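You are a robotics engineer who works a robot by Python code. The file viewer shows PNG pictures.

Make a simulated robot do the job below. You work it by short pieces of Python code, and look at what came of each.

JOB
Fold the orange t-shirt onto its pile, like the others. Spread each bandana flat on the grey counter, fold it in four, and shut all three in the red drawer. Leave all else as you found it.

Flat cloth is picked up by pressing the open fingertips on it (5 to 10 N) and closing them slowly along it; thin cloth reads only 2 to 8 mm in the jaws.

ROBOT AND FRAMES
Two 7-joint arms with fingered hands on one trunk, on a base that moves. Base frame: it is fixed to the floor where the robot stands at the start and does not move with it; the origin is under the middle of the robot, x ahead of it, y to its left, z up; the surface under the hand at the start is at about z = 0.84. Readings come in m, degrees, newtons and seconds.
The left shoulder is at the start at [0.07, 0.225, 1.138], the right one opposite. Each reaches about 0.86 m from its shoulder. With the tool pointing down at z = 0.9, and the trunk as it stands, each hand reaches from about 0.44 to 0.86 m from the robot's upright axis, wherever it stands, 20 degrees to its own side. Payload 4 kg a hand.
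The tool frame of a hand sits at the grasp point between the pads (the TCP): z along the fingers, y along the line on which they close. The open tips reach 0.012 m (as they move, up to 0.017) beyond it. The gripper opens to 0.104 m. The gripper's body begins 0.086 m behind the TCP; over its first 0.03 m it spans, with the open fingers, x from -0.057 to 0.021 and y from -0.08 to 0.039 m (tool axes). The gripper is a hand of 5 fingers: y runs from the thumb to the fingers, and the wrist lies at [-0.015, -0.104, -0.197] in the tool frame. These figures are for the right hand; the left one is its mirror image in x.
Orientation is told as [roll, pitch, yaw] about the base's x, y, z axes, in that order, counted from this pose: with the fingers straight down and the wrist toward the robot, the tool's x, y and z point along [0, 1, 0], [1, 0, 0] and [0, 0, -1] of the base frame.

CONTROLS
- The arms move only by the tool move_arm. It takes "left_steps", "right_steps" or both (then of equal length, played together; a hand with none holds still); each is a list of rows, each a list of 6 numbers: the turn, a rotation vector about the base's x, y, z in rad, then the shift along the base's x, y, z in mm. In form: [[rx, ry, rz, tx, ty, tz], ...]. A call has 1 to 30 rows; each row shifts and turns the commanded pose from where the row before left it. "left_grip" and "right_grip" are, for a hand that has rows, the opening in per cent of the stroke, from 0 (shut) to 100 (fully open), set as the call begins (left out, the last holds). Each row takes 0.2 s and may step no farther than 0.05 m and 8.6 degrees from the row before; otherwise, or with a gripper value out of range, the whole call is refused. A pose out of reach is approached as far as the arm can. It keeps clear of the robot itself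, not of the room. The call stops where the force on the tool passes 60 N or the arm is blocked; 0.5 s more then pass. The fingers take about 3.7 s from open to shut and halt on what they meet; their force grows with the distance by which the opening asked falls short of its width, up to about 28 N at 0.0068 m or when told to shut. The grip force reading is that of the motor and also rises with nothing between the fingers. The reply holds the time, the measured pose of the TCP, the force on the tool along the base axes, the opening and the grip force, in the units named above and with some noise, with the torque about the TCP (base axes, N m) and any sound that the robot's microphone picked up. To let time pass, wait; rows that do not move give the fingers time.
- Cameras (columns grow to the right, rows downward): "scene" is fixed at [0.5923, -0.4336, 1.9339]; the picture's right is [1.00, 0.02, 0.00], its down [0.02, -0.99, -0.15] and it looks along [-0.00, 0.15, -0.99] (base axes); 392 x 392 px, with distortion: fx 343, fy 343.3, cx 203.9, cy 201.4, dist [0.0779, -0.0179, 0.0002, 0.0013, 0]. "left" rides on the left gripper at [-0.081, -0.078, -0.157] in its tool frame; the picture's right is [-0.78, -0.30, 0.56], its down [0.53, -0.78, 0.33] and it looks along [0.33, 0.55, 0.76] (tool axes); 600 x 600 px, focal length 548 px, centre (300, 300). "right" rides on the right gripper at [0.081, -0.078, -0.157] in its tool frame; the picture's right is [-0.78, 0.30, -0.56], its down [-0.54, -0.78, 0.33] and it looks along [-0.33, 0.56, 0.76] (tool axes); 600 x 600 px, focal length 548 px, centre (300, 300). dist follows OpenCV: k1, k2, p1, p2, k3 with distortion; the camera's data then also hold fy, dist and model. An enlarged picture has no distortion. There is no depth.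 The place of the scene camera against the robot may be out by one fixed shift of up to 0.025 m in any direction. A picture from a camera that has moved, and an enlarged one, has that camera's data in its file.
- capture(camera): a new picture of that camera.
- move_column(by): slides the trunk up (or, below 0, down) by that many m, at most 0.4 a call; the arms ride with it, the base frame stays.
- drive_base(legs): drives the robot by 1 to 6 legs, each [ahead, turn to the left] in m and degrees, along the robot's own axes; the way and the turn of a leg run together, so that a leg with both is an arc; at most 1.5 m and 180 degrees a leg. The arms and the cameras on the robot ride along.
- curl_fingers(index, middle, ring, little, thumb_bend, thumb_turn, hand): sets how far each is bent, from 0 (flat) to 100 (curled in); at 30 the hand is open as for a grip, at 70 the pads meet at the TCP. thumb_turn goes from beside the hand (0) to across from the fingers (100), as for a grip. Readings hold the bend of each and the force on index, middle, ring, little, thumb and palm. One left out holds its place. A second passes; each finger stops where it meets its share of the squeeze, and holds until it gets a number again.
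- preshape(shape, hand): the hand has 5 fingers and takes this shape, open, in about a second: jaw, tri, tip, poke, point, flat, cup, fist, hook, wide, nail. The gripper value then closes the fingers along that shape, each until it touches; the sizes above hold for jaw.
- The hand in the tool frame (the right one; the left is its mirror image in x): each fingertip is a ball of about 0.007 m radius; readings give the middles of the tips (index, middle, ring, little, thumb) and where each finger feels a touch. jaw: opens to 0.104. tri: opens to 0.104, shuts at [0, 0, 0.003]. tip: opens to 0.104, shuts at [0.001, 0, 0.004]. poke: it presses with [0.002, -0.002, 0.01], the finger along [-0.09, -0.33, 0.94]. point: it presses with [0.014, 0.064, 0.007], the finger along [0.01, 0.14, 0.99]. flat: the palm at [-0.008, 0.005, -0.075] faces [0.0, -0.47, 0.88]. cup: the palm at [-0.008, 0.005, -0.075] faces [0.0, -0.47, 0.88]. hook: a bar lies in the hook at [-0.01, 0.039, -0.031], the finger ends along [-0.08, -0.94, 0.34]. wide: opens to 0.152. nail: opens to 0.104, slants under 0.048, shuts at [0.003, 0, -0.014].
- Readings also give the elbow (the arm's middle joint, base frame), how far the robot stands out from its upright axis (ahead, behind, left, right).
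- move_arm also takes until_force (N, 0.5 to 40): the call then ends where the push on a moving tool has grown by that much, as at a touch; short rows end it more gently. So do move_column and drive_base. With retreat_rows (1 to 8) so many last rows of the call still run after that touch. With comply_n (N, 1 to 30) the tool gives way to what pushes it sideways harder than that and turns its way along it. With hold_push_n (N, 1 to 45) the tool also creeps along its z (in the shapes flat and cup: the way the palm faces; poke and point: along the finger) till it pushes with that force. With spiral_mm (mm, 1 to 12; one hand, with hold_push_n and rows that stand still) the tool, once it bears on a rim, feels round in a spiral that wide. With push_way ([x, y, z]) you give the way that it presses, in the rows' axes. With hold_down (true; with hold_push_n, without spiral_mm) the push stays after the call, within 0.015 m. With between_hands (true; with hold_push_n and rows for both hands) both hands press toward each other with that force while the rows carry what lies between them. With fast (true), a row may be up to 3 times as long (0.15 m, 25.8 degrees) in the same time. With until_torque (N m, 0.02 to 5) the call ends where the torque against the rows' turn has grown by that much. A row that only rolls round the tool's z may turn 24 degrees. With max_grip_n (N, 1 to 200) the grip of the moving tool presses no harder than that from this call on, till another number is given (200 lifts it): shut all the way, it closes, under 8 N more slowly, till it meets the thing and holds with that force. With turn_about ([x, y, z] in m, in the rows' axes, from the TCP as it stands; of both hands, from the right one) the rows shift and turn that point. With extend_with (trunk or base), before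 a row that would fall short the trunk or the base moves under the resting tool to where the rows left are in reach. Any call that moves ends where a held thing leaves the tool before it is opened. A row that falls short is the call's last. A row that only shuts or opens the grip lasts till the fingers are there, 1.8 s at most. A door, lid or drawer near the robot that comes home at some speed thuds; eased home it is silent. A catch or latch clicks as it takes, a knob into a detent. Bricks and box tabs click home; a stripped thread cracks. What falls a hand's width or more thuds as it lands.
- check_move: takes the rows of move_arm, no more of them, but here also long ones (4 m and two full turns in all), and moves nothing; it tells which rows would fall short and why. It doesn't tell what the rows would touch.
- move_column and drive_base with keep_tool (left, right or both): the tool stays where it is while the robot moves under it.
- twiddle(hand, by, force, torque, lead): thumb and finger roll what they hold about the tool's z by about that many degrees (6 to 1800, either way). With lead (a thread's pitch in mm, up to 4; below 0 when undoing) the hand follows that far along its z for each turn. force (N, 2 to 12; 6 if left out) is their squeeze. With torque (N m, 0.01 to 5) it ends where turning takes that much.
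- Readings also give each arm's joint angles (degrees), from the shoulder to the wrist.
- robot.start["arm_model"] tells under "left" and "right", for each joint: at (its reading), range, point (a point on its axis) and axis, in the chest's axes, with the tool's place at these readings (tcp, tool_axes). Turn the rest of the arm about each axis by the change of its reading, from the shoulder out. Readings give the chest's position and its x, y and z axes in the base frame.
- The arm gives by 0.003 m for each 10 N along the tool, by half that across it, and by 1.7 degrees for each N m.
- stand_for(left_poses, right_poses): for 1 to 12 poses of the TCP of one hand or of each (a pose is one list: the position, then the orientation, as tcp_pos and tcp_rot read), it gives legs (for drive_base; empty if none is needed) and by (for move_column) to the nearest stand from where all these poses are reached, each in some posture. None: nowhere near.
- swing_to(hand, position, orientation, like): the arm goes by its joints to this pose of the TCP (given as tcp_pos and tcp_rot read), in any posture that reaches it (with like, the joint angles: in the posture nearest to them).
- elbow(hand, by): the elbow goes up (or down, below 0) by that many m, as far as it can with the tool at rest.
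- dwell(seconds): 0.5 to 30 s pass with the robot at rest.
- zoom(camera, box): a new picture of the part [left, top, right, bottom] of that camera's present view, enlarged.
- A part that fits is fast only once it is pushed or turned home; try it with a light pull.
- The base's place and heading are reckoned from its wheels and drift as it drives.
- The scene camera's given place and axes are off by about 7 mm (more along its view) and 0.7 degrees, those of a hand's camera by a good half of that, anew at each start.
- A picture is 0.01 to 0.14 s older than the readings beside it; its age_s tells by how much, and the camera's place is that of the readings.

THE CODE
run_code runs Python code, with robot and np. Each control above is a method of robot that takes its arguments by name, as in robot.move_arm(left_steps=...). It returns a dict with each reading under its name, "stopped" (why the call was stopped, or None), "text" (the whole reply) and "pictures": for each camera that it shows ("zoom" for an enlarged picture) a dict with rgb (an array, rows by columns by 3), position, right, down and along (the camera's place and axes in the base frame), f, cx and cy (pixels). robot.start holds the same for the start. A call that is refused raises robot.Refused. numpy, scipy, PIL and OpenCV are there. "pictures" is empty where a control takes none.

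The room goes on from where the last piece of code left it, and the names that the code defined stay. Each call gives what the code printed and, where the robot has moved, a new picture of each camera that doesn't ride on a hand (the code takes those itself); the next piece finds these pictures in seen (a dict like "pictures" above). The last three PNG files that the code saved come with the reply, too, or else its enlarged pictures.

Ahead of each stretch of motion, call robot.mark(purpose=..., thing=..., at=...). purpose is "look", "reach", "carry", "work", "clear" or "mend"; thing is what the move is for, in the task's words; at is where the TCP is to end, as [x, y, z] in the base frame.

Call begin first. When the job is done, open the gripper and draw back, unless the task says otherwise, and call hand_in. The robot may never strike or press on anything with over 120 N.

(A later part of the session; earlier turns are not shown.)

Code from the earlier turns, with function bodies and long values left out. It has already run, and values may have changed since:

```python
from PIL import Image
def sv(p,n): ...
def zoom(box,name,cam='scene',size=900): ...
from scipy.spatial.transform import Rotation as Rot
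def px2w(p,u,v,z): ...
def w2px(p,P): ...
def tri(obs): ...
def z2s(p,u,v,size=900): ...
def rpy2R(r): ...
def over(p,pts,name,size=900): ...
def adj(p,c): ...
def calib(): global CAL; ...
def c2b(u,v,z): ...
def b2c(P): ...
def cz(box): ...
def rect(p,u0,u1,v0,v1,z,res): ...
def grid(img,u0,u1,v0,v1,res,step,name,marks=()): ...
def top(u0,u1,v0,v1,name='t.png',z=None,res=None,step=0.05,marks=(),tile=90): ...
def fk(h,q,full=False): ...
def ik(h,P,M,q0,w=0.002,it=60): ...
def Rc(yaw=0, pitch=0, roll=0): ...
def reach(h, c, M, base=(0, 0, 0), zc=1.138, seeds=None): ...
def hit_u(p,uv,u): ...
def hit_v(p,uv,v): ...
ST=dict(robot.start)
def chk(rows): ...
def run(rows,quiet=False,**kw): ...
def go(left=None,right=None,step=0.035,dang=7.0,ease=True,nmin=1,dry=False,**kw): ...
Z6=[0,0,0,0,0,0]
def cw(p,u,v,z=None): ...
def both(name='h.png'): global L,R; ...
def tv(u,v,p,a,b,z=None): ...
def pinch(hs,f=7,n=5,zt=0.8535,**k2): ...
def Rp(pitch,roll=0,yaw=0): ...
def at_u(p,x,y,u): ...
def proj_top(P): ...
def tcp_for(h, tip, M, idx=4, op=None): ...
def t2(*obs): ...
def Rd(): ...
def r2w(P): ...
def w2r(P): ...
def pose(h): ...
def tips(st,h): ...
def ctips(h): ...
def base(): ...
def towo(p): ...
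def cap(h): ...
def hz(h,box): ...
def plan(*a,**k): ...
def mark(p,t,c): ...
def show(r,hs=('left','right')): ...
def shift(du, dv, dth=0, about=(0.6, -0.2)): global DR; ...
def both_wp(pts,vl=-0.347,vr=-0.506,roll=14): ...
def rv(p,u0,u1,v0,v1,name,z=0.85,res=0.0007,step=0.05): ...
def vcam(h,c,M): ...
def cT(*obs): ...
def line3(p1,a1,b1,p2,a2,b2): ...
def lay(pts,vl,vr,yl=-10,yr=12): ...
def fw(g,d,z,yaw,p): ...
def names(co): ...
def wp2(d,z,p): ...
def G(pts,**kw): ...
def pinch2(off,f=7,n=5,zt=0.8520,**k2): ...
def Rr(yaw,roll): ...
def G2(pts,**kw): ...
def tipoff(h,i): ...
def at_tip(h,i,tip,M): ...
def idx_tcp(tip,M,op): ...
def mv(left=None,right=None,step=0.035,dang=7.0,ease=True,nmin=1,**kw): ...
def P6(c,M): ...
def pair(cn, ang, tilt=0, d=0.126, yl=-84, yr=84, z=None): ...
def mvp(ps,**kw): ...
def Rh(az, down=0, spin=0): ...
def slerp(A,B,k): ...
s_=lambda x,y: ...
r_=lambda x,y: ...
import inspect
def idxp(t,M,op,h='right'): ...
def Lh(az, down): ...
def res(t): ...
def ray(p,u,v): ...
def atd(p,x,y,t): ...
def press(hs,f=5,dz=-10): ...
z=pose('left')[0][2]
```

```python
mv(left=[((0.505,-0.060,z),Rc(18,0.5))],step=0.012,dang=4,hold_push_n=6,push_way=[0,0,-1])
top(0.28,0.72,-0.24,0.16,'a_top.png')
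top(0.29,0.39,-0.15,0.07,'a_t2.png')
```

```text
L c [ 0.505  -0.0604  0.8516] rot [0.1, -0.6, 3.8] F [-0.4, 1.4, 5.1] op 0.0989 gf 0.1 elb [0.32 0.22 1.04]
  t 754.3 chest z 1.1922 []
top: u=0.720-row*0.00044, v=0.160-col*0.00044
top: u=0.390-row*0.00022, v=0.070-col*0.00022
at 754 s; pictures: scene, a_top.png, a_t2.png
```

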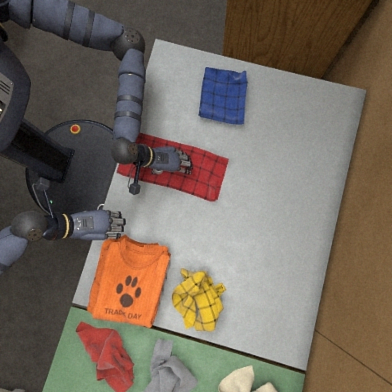

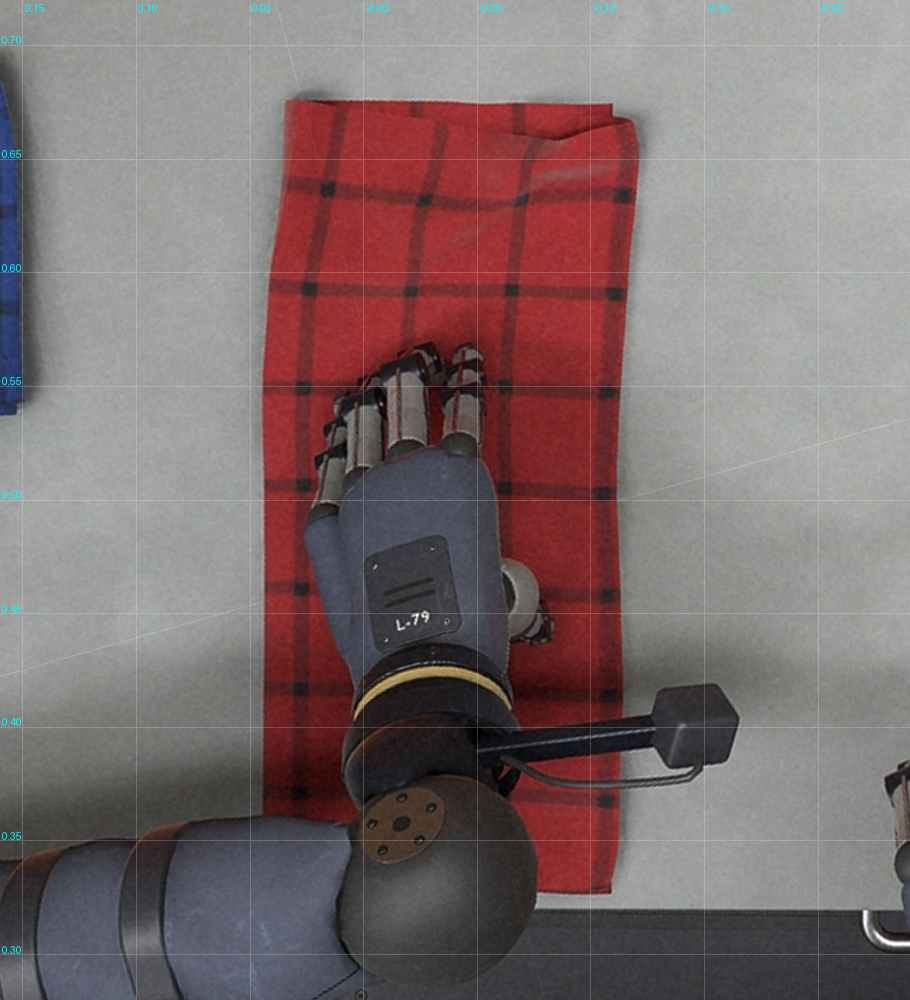

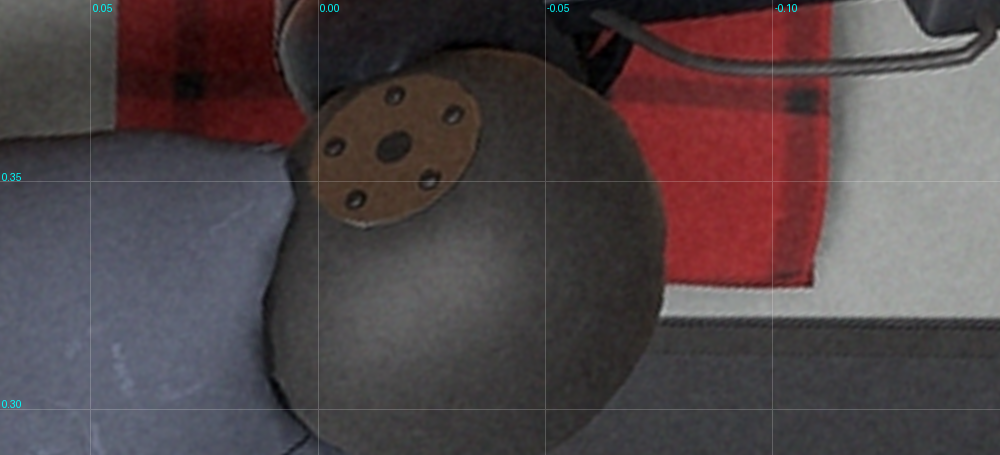

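```python
mv(left=[((0.470,-0.060,z),Rc(18,0.5))],step=0.010,dang=4,hold_push_n=6,push_way=[0,0,-1])
mark('reach','red bandana',(0.30,0.022,0.84))
mv(left=[((0.468,-0.055,0.885),Rc(15,3)),((0.45,0.0,0.93),Rc(-5,15))],right=[((0.41,-0.25,0.97),Rc(22,12)),((0.43,-0.20,0.94),Rc(20,18))],step=0.025,left_grip=50,right_grip=50)
show(robot.drive_base(legs=[[-0.085,0]])); print(base())
top(0.24,0.68,-0.24,0.16,'a_top.png')
def thp(h,t,M,op): return (tuple(tcp_for(h,t,M,4,op)),M)
MLs=Rc(-20,75); MRs=Rc(20,75)
wl=[((0.30,0.02,0.895),Rc(-15,45)),thp('left',(0.272,0.030,0.815),MLs,50)]
wr=[((0.295,-0.13,0.895),Rc(20,45)),thp('right',(0.272,-0.098,0.815),MRs,50)]
go(left=wl,right=wr,step=0.02,dang=6,dry=True)
```

```text
L c [ 0.4724 -0.0597  0.8511] rot [-0.2, -0.7, 3.7] F [3.5, 0.0, 6.0] op 0.0991 gf 0.0 elb [0.31 0.23 1.03]
  t 755.8 chest z 1.1922 []
L c [4.480e-01 1.000e-04 9.263e-01] rot [0.4, -14.0, -19.3] F [0.7, 0.5, -1.4] op 0.0518 gf 0.1 elb [0.29 0.34 1.08]
R c [ 0.4301 -0.2001  0.9401] rot [0.4, -18.2, 5.4] F [-1.4, -1.3, -1.7] op 0.0509 gf 0.0 elb [ 0.19 -0.56  1.15]
  t 757.8 chest z 1.1927 []
L c [3.649e-01 9.000e-04 9.244e-01] rot [0.4, -13.8, -19.2] F [2.0, 1.0, -0.4] op 0.0518 gf 0.1 elb [0.21 0.34 1.08]
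R c [ 0.3473 -0.1993  0.9384] rot [0.4, -18.0, 5.4] F [0.2, -0.2, -2.1] op 0.0509 gf 0.0 elb [ 0.11 -0.56  1.15]
  t 759.0 chest z 1.1926 []
(-0.1269, -0.0501, -0.4)
top: u=0.680-row*0.00044, v=0.160-col*0.00044
13 rows every row is in reach
left fingertips at the last pose, as now bent (base frame): [[0.29, -0.052, 0.88], [0.3, -0.038, 0.88], [0.307, -0.022, 0.882], [0.306, -0.003, 0.887], [0.279, -0.037, 0.816]]
right fingertips at the last pose, as now bent (base frame): [[0.264, -0.153, 0.881], [0.266, -0.17, 0.881], [0.264, -0.188, 0.882], [0.254, -0.204, 0.887], [0.247, -0.161, 0.816]]
at 759 s; pictures: scene, a_top.png
```

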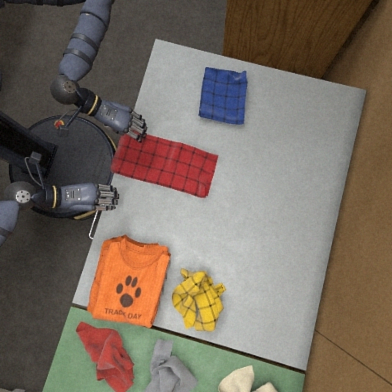

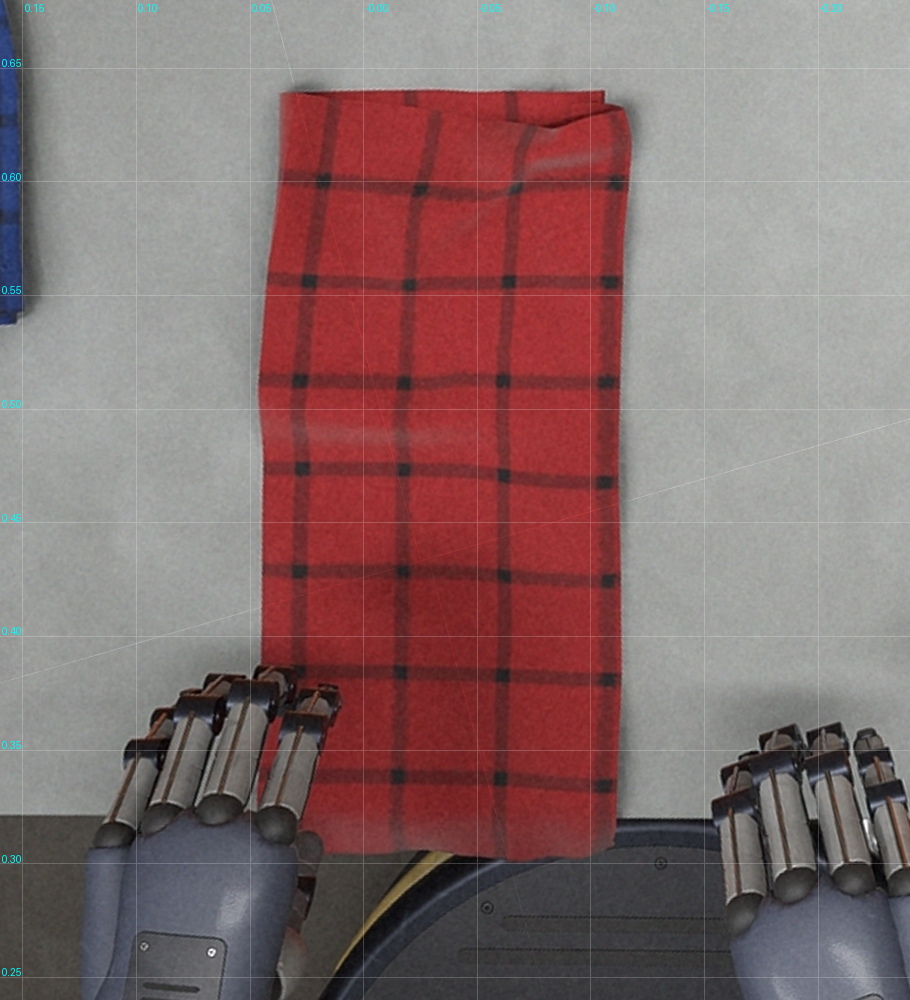

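```python
mv(left=wl,right=wr,step=0.02,dang=6)
print(ST['left_joint angles'],ST['right_joint angles'])
both('a_both.png')
zl=hz('left',[240,240,600,600]); zr=hz('right',[0,240,360,600])
Image.fromarray(np.hstack([zl['rgb'],zr['rgb']])).save('a_z1.png')
```

```text
L c [0.2749 0.028  0.8496] rot [-0.4, -75.3, -33.9] F [4.4, 0.9, -1.2] op 0.0518 gf 0.2 elb [0.1  0.37 0.98]
R c [ 0.2745 -0.0958  0.8498] rot [0.8, -75.3, 4.7] F [-3.1, 0.0, -1.0] op 0.0509 gf 0.1 elb [ 0.09 -0.45  0.96]
  t 761.9 chest z 1.1924 []
[38.3, 39.4, -115.6, 105.6, -91.2, -92.2, 123.8] [35.0, 34.7, -110.9, 104.0, -91.3, -89.0, 120.4]
at 762 s; pictures: scene, a_both.png, a_z1.png
```

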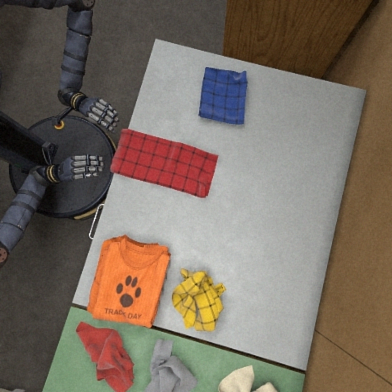

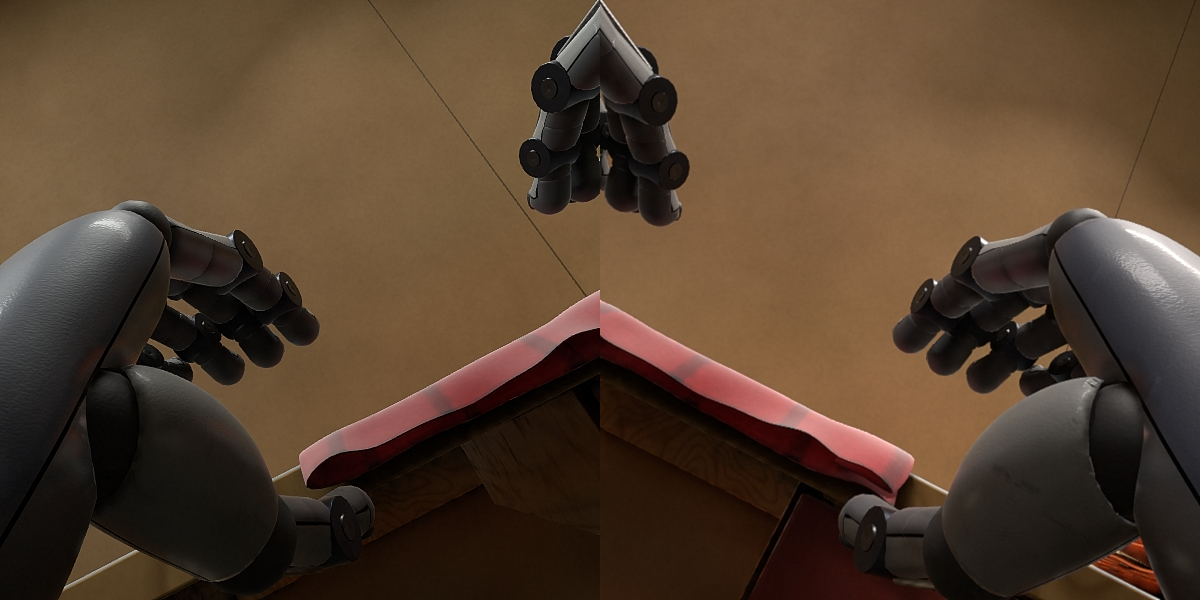

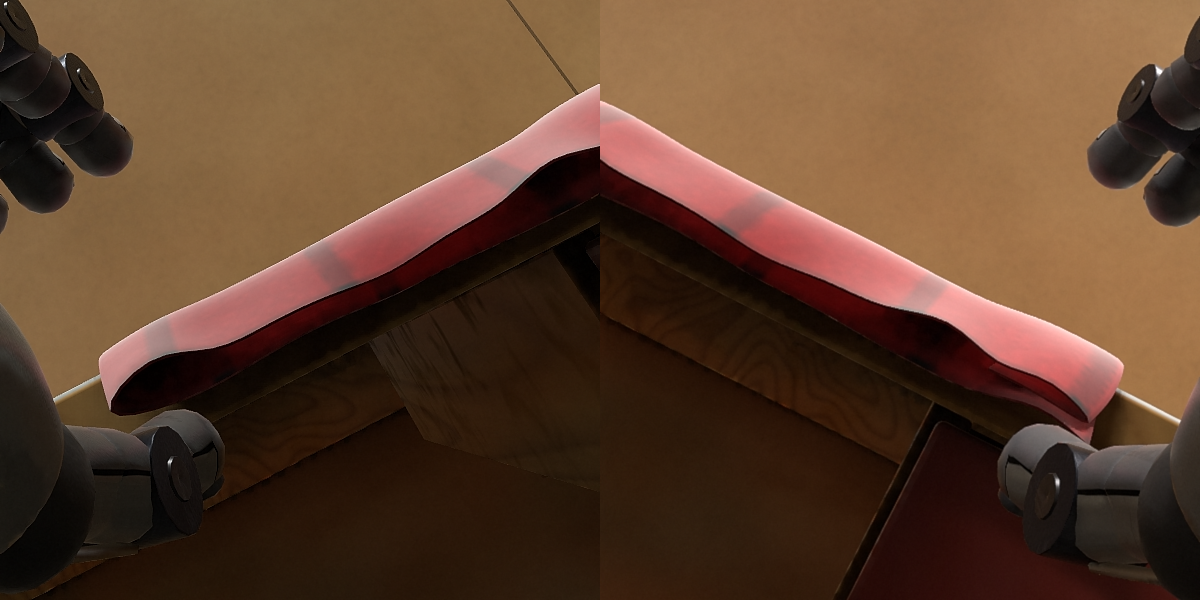

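```python
for nm,p_,xy in [('L top C',zl,(515,190)),('L top B',zl,(355,284)),('L bot B',zl,(378,302)),('L loop',zl,(115,414)),('L bot mid',zl,(200,392)),('L top mid',zl,(215,345)),('R top B',zr,(122,226)),('R bot B',zr,(160,280)),('R top C',zr,(300,306)),('R bot C',zr,(325,362)),('R corner',zr,(490,440)),('R top corner',zr,(487,420))]:
    print(nm,[hit_u(p_,*xy,u).round(3) for u in (0.300,0.307,0.314)])
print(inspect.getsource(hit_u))
print('counter top edge',hit_u(zl,70,390,0.321),hit_u(zr,560,410,0.321),'slab bottom',hit_u(zl,370,340,0.321),hit_u(zr,333,402,0.321))
print('drawer corner',hit_u(zr,340,422,0.321),hit_u(zr,340,422,0.33))
zl2=hz('left',[290,380,450,540]); zr2=hz('right',[160,380,320,540])
def gam(a,g=0.45): return (255*(a/255.)**g).astype(np.uint8)
Image.fromarray(gam(np.hstack([zl2['rgb'],zr2['rgb']]))).save('a_z1.png')
Image.fromarray(gam(np.hstack([zl['rgb'],zr['rgb']]))).save('a_z2.png')
```

```text
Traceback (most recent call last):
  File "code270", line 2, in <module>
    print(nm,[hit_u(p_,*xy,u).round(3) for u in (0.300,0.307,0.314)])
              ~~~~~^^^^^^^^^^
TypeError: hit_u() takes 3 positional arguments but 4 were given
at 762 s; pictures: none, as the robot has not moved
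```

```python
def atu(p,x,y,u):
    o,d=ray(p,x,y); o=b2c(o); d=b2c(d); return (o+d*(u-o[0])/d[0]).round(4)
for nm,p_,xy in [('L top C',zl,(515,190)),('L top B',zl,(355,284)),('L bot B',zl,(378,302)),('L loop',zl,(115,414)),('L bot mid',zl,(200,392)),('L top mid',zl,(215,345)),('R top B',zr,(122,226)),('R bot B',zr,(160,280)),('R top C',zr,(300,306)),('R bot C',zr,(325,362)),('R corner',zr,(490,440)),('R top corner',zr,(487,420))]:
    print(nm,[atu(p_,*xy,u).round(3) for u in (0.300,0.314)])
print('B top',t2((zl,355,284),(zr,122,226)),'C top',t2((zl,515,190),(zr,300,306)),'B bot',t2((zl,378,302),(zr,160,280)))
print('counter top edge',atu(zl,70,390,0.321),atu(zr,560,410,0.321),'slab bottom',atu(zl,370,340,0.321),atu(zr,333,402,0.321))
print('drawer corner',atu(zr,340,422,0.321),atu(zr,340,422,0.33))
zl2=hz('left',[290,380,450,540]); zr2=hz('right',[160,380,320,540])
def gam(a,g=0.45): return (255*(a/255.)**g).astype(np.uint8)
Image.fromarray(gam(np.hstack([zl2['rgb'],zr2['rgb']]))).save('a_z1.png')
Image.fromarray(gam(np.hstack([zl['rgb'],zr['rgb']]))).save('a_z2.png')
```

```text
L top C [array([ 0.3  , -0.059,  0.832]), array([ 0.314, -0.064,  0.833])]
L top B [array([ 0.3  , -0.018,  0.83 ]), array([ 0.314, -0.02 ,  0.83 ])]
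L bot B [array([ 0.3  , -0.02 ,  0.824]), array([ 0.314, -0.022,  0.824])]
L loop [array([0.3  , 0.043, 0.828]), array([0.314, 0.046, 0.829])]
L bot mid [array([0.3  , 0.024, 0.824]), array([0.314, 0.025, 0.824])]
L top mid [array([0.3  , 0.016, 0.832]), array([0.314, 0.017, 0.832])]
R top B [array([ 0.3  , -0.015,  0.828]), array([ 0.314, -0.011,  0.829])]
R bot B [array([ 0.3  , -0.028,  0.821]), array([ 0.314, -0.026,  0.822])]
R top C [array([ 0.3  , -0.058,  0.83 ]), array([ 0.314, -0.057,  0.831])]
R bot C [array([ 0.3  , -0.069,  0.822]), array([ 0.314, -0.069,  0.822])]
R corner [array([ 0.3  , -0.109,  0.823]), array([ 0.314, -0.112,  0.823])]
R top corner [array([ 0.3  , -0.107,  0.826]), array([ 0.314, -0.109,  0.827])]
B top (array([ 0.2932, -0.017 ,  0.8284]), array([0.0008, 0.0008])) C top (array([ 0.2972, -0.0584,  0.8307]), array([0.0009, 0.0009])) B bot (array([ 0.3233, -0.0236,  0.8232]), array([0.0013, 0.0013]))
counter top edge [0.321  0.0544 0.8393] [ 0.321  -0.1259  0.8372] slab bottom [ 0.321  -0.017   0.8176] [ 0.321  -0.0747  0.815 ]
drawer corner [ 0.321  -0.0783  0.8117] [ 0.33   -0.0785  0.8115]
at 762 s; pictures: a_z1.png, a_z2.png
```

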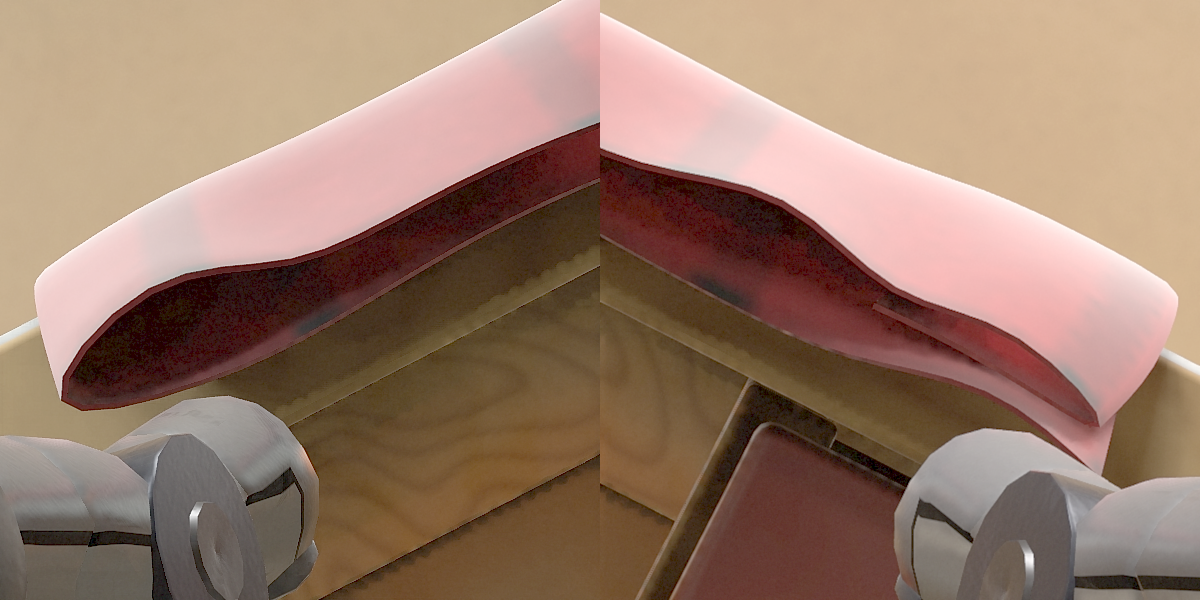

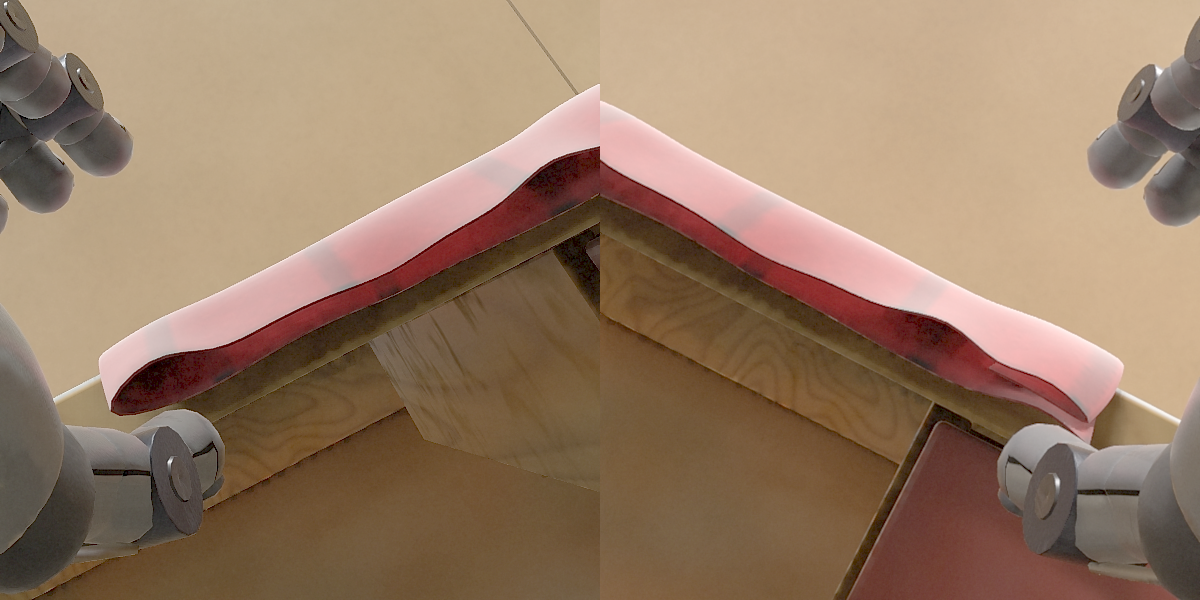

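```python
tl=ctips('left'); tr=ctips('right'); print(tl.round(3),tr.round(3))
top(0.24,0.34,-0.15,0.10,'a_t2.png',z=0.881,marks=[tuple(t[:2]) for t in list(tl[:3])+list(tr[:3])])
print(t2((zl,548,208),(zr,322,347)), 'bottom line C')
print(t2((zl,556,250),(zr,333,402)), 'cabinet corner under slab', t2((zl,590,250),(zr,340,424)))
```

```text
[[0.285 0.018 0.881]
 [0.29  0.034 0.88 ]
 [0.293 0.052 0.883]
 [0.287 0.07  0.887]
 [0.269 0.03  0.816]] [[ 0.284 -0.086  0.88 ]
 [ 0.289 -0.102  0.881]
 [ 0.292 -0.119  0.882]
 [ 0.286 -0.137  0.887]
 [ 0.269 -0.098  0.816]]
top: u=0.340-row*0.00025, v=0.100-col*0.00025
(array([ 0.3099, -0.0665,  0.8251]), array([0.0004, 0.0004])) bottom line C
(array([ 0.3472, -0.0748,  0.8156]), array([0.0008, 0.0008])) cabinet corner under slab (array([ 0.3376, -0.0789,  0.8118]), array([0.0009, 0.0009]))
at 762 s; pictures: a_t2.png
```

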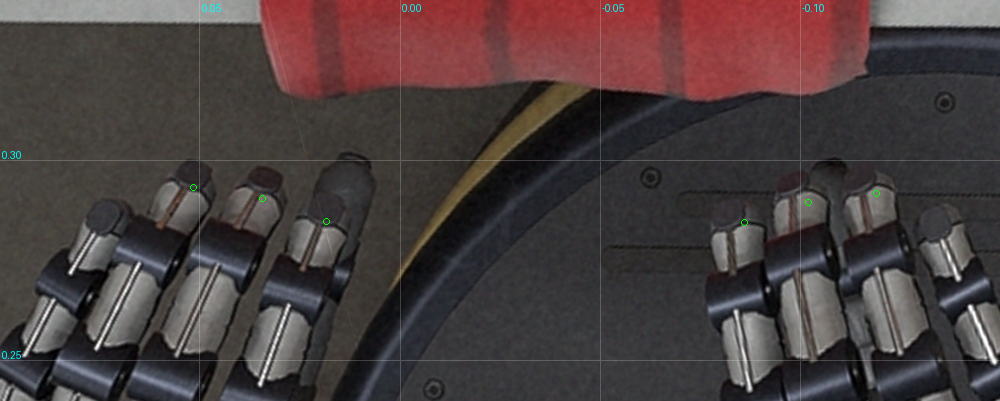

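```python
shift(0,0.0015)
tp=[(0.298,0.811),(0.311,0.812),(0.311,0.828),(0.310,0.843),(0.313,0.853)]
mv(left=[thp('left',(u,0.021+(0.311-u)*0.2,z_),MLs,50) for u,z_ in tp],right=[thp('right',(u,-0.088-(0.311-u)*0.2,z_),MRs,50) for u,z_ in tp],step=0.008)
print(ctips('left')[4].round(4),ctips('right')[4].round(4))
both('a_both.png')
zl=hz('left',[240,300,500,560]); zr=hz('right',[100,300,360,560])
Image.fromarray(gam(np.hstack([zl['rgb'],zr['rgb']]),0.6)).save('a_z1.png')
top(0.26,0.40,-0.15,0.10,'a_t2.png',z=0.86)
```

```text
L c [0.3186 0.0184 0.8861] rot [-0.3, -75.1, -33.9] F [2.9, 1.1, -2.3] op 0.0518 gf 0.1 elb [0.13 0.37 1.  ]
R c [ 0.3187 -0.0861  0.8862] rot [-1.3, -75.1, 7.1] F [-0.2, -3.3, -2.1] op 0.0509 gf 0.0 elb [ 0.12 -0.45  0.98]
  t 765.0 chest z 1.1932 []
[0.3127 0.0203 0.853 ] [ 0.3135 -0.0889  0.8527]
top: u=0.400-row*0.00025, v=0.100-col*0.00025
at 765 s; pictures: scene, a_both.png, a_z1.png, a_t2.png
```

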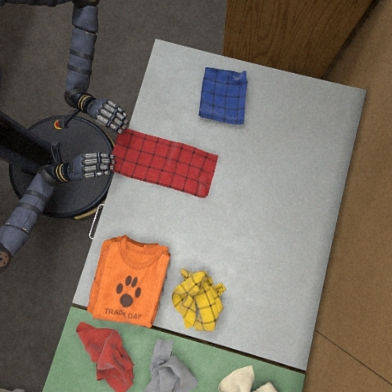

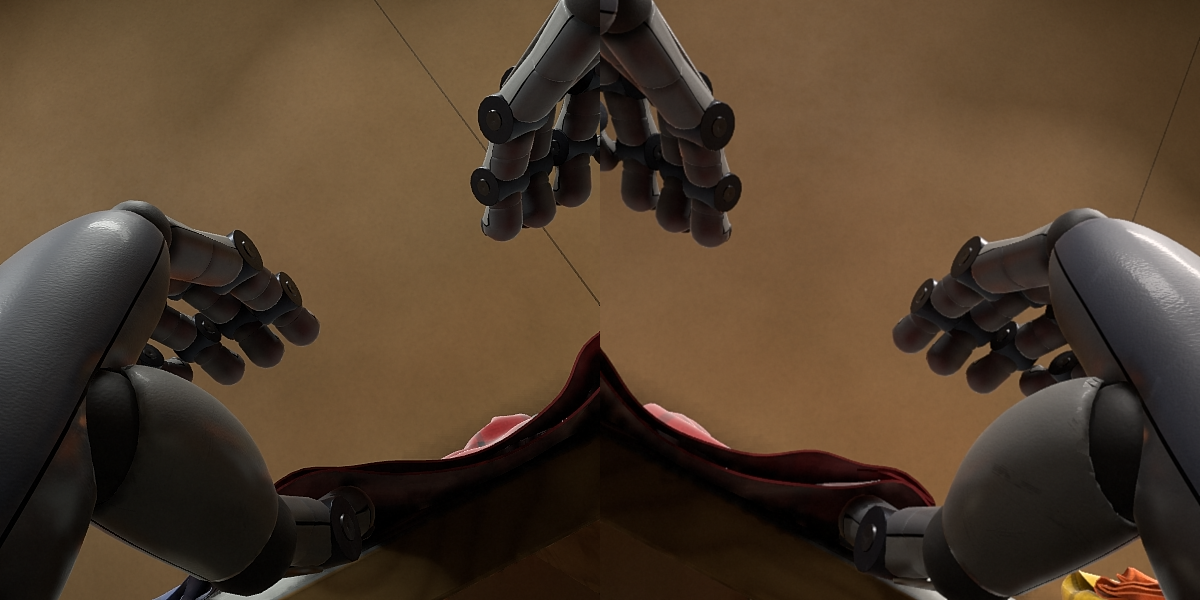

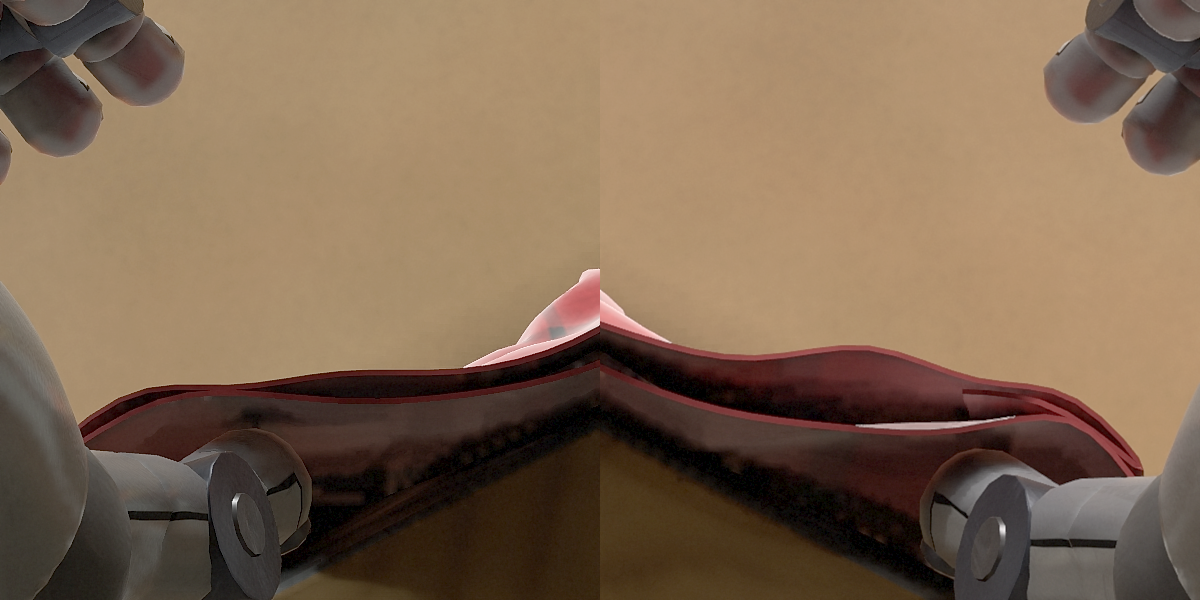

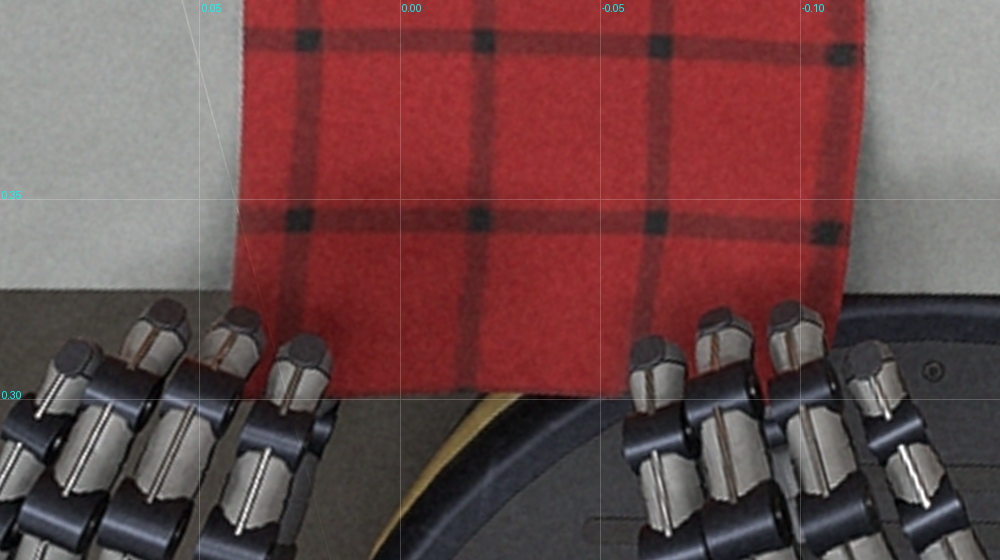

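```python
mv(left=[thp('left',(0.323,0.020,0.854),MLs,50)],right=[thp('right',(0.323,-0.087,0.854),MRs,50)],step=0.005)
mv(left=[thp('left',(0.324,0.020,0.855),MLs,0)],right=[thp('right',(0.324,-0.087,0.855),MRs,0)],nmin=9,ease=False,left_grip=0,right_grip=0)
show(robot.move_arm(left_steps=[Z6]*2,right_steps=[Z6]*2))
print(ctips('left').round(3),ctips('right').round(3))
both('a_both.png')
top(0.26,0.66,-0.20,0.15,'a_top.png')
```

```text
L c [0.3288 0.0183 0.8871] rot [1.2, -74.9, -35.4] F [3.5, 0.6, -1.9] op 0.0518 gf 0.1 elb [0.13 0.37 1.  ]
R c [ 0.3282 -0.0848  0.8871] rot [0.7, -74.7, 5.2] F [-0.9, -1.4, 0.0] op 0.0509 gf 0.1 elb [ 0.12 -0.45  0.98]
  t 765.8 chest z 1.1932 []
L c [0.3218 0.0205 0.8623] rot [-0.6, -74.8, -34.0] F [3.5, 0.9, -2.1] op 0.0 gf 9.7 elb [0.12 0.37 0.99]
R c [ 0.323  -0.0867  0.8628] rot [0.7, -75.2, 4.6] F [-0.6, -2.2, -0.9] op 0.0 gf 10.1 elb [ 0.11 -0.44  0.97]
  t 768.1 chest z 1.1932 []
L c [0.3219 0.0199 0.8626] rot [-0.6, -74.8, -34.0] F [3.2, 1.1, -2.4] op 0.0 gf 27.6 elb [0.12 0.36 0.99]
R c [ 0.3232 -0.0868  0.863 ] rot [0.6, -75.2, 4.7] F [-0.7, -2.2, -0.9] op 0.0 gf 28.3 elb [ 0.11 -0.44  0.97]
  t 769.0 chest z 1.1932 []
[[0.323 0.012 0.863]
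 [0.329 0.025 0.865]
 [0.33  0.046 0.863]
 [0.326 0.064 0.867]
 [0.324 0.022 0.854]] [[ 0.327 -0.079  0.867]
 [ 0.333 -0.093  0.866]
 [ 0.334 -0.113  0.862]
 [ 0.327 -0.132  0.867]
 [ 0.325 -0.086  0.853]]
top: u=0.660-row*0.00040, v=0.150-col*0.00040
at 769 s; pictures: scene, a_both.png, a_top.png
```

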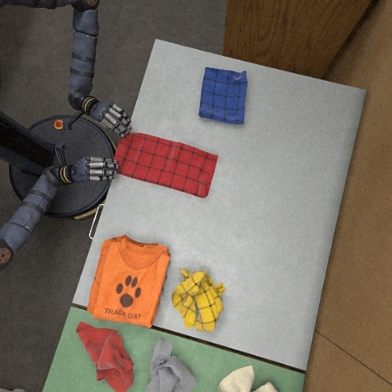

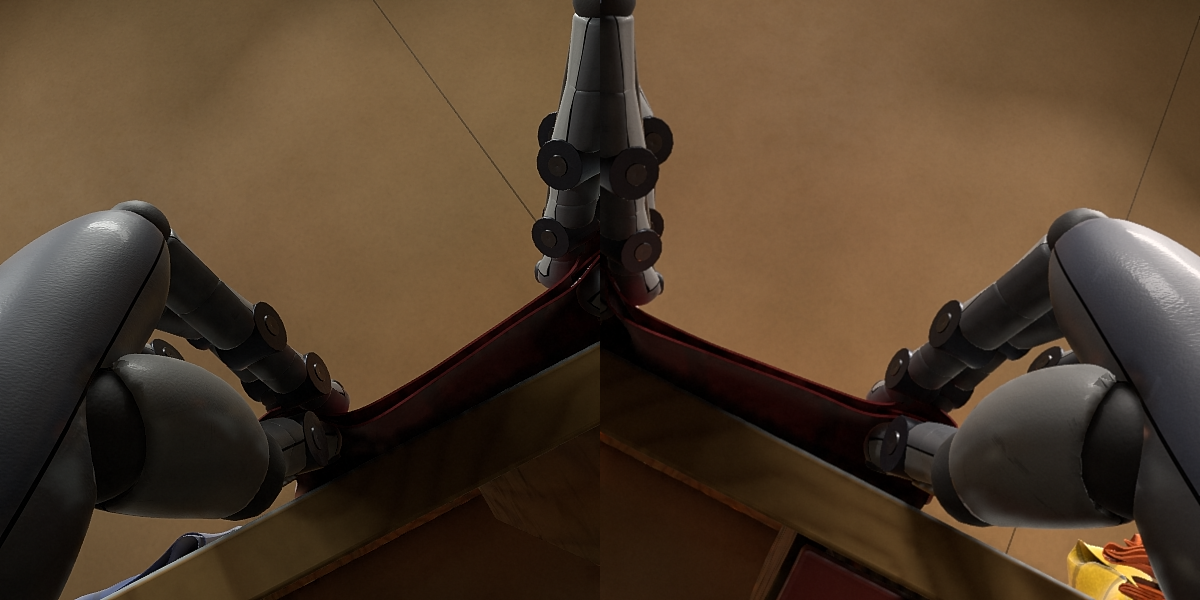

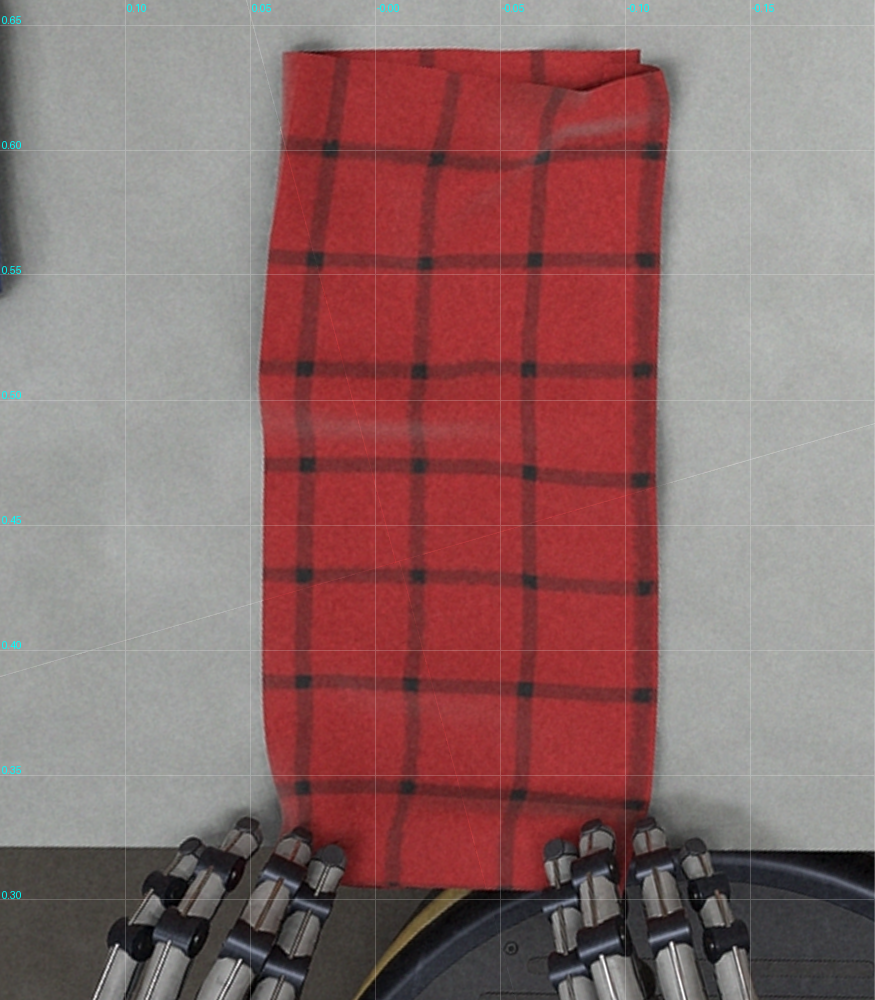

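```python
def aboutv(M,deg): return Rot.from_rotvec(np.radians(deg)*c2b(0,1,0)).as_matrix()@M
print(b2c(aboutv(MLs,75)[:,2]).round(2),b2c(aboutv(MLs,75)[:,1]).round(2))
path=[(0.345,0.912,18),(0.39,0.958,38),(0.45,0.982,55),(0.515,0.976,68),(0.565,0.942,77),(0.593,0.902,82)]
mark('work','red bandana',(0.612,0.017,0.864))
wl=[((u,0.020-0.004*i/5,z_),aboutv(MLs,a)) for i,(u,z_,a) in enumerate(path)]
wr=[((u,-0.087-0.004*i/5,z_),aboutv(MRs,a)) for i,(u,z_,a) in enumerate(path)]
mv(left=wl,right=wr,step=0.018,dang=5)
both('a_both.png')
top(0.36,0.70,-0.20,0.15,'a_top.png')
```

```text
[-0.02 -0.33 -0.94] [ 1.   -0.09  0.02]
L c [0.5924 0.0161 0.901 ] rot [-20.0, 6.2, -19.4] F [2.2, -0.1, 0.8] op 0.0 gf 27.7 elb [0.26 0.27 1.15]
R c [ 0.5927 -0.0909  0.9017] rot [20.2, 6.0, -8.6] F [1.3, 0.8, 0.7] op 0.0 gf 28.2 elb [ 0.26 -0.35  1.13]
  t 774.1 chest z 1.1935 []
top: u=0.700-row*0.00035, v=0.150-col*0.00035
at 774 s; pictures: scene, a_both.png, a_top.png
```

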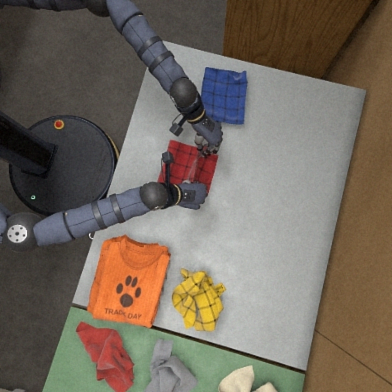

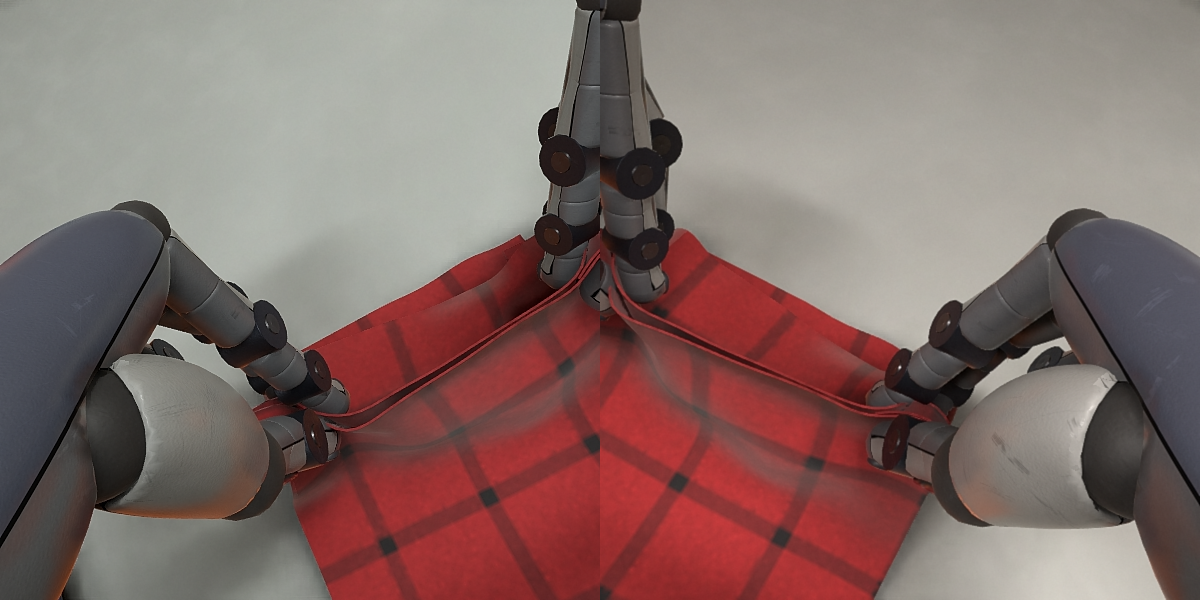

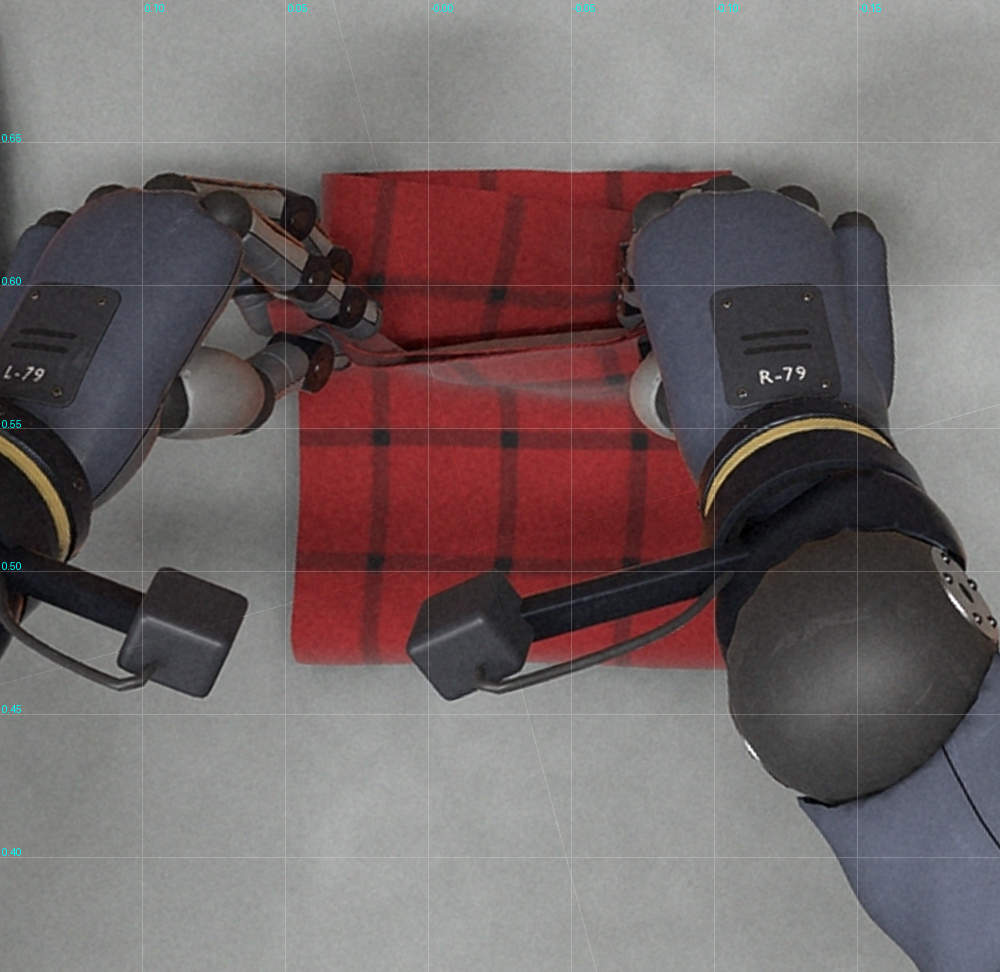

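```python
wl=[((0.609,0.016,0.882),aboutv(MLs,87)),((0.619,0.015,0.868),aboutv(MLs,90))]
wr=[((0.609,-0.091,0.882),aboutv(MRs,87)),((0.619,-0.092,0.868),aboutv(MRs,90))]
mv(left=wl,right=wr,step=0.01,dang=4)
mark('clear','red bandana',(0.645,0.03,0.93))
mv(left=[((0.640,0.015,0.870),aboutv(MLs,80))],right=[((0.640,-0.092,0.870),aboutv(MRs,80))],nmin=7,ease=False,left_grip=42,right_grip=42)
print(ctips('left').round(3))
both('a_both.png')
top(0.36,0.70,-0.20,0.15,'a_top.png')
```

```text
L c [0.6196 0.0156 0.8689] rot [-20.5, 13.8, -19.6] F [2.6, -1.3, 1.0] op 0.0 gf 28.4 elb [0.27 0.14 1.13]
R c [ 0.6154 -0.0925  0.8711] rot [20.4, 13.4, -9.3] F [2.8, 1.9, 0.3] op 0.0 gf 27.6 elb [ 0.26 -0.24  1.13]
  t 776.7 chest z 1.1935 []
L c [0.6398 0.0148 0.8703] rot [-19.9, 4.5, -19.5] F [1.3, -0.5, 0.6] op 0.0446 gf 0.1 elb [0.27 0.19 1.12]
R c [ 0.6396 -0.0923  0.8696] rot [19.9, 4.2, -9.3] F [1.7, -0.9, 0.4] op 0.042 gf 0.2 elb [ 0.26 -0.26  1.12]
  t 778.7 chest z 1.1927 []
[[0.668 0.005 0.866]
 [0.668 0.021 0.861]
 [0.67  0.039 0.859]
 [0.674 0.056 0.865]
 [0.61  0.016 0.871]]
top: u=0.700-row*0.00035, v=0.150-col*0.00035
at 779 s; pictures: scene, a_both.png, a_top.png
```

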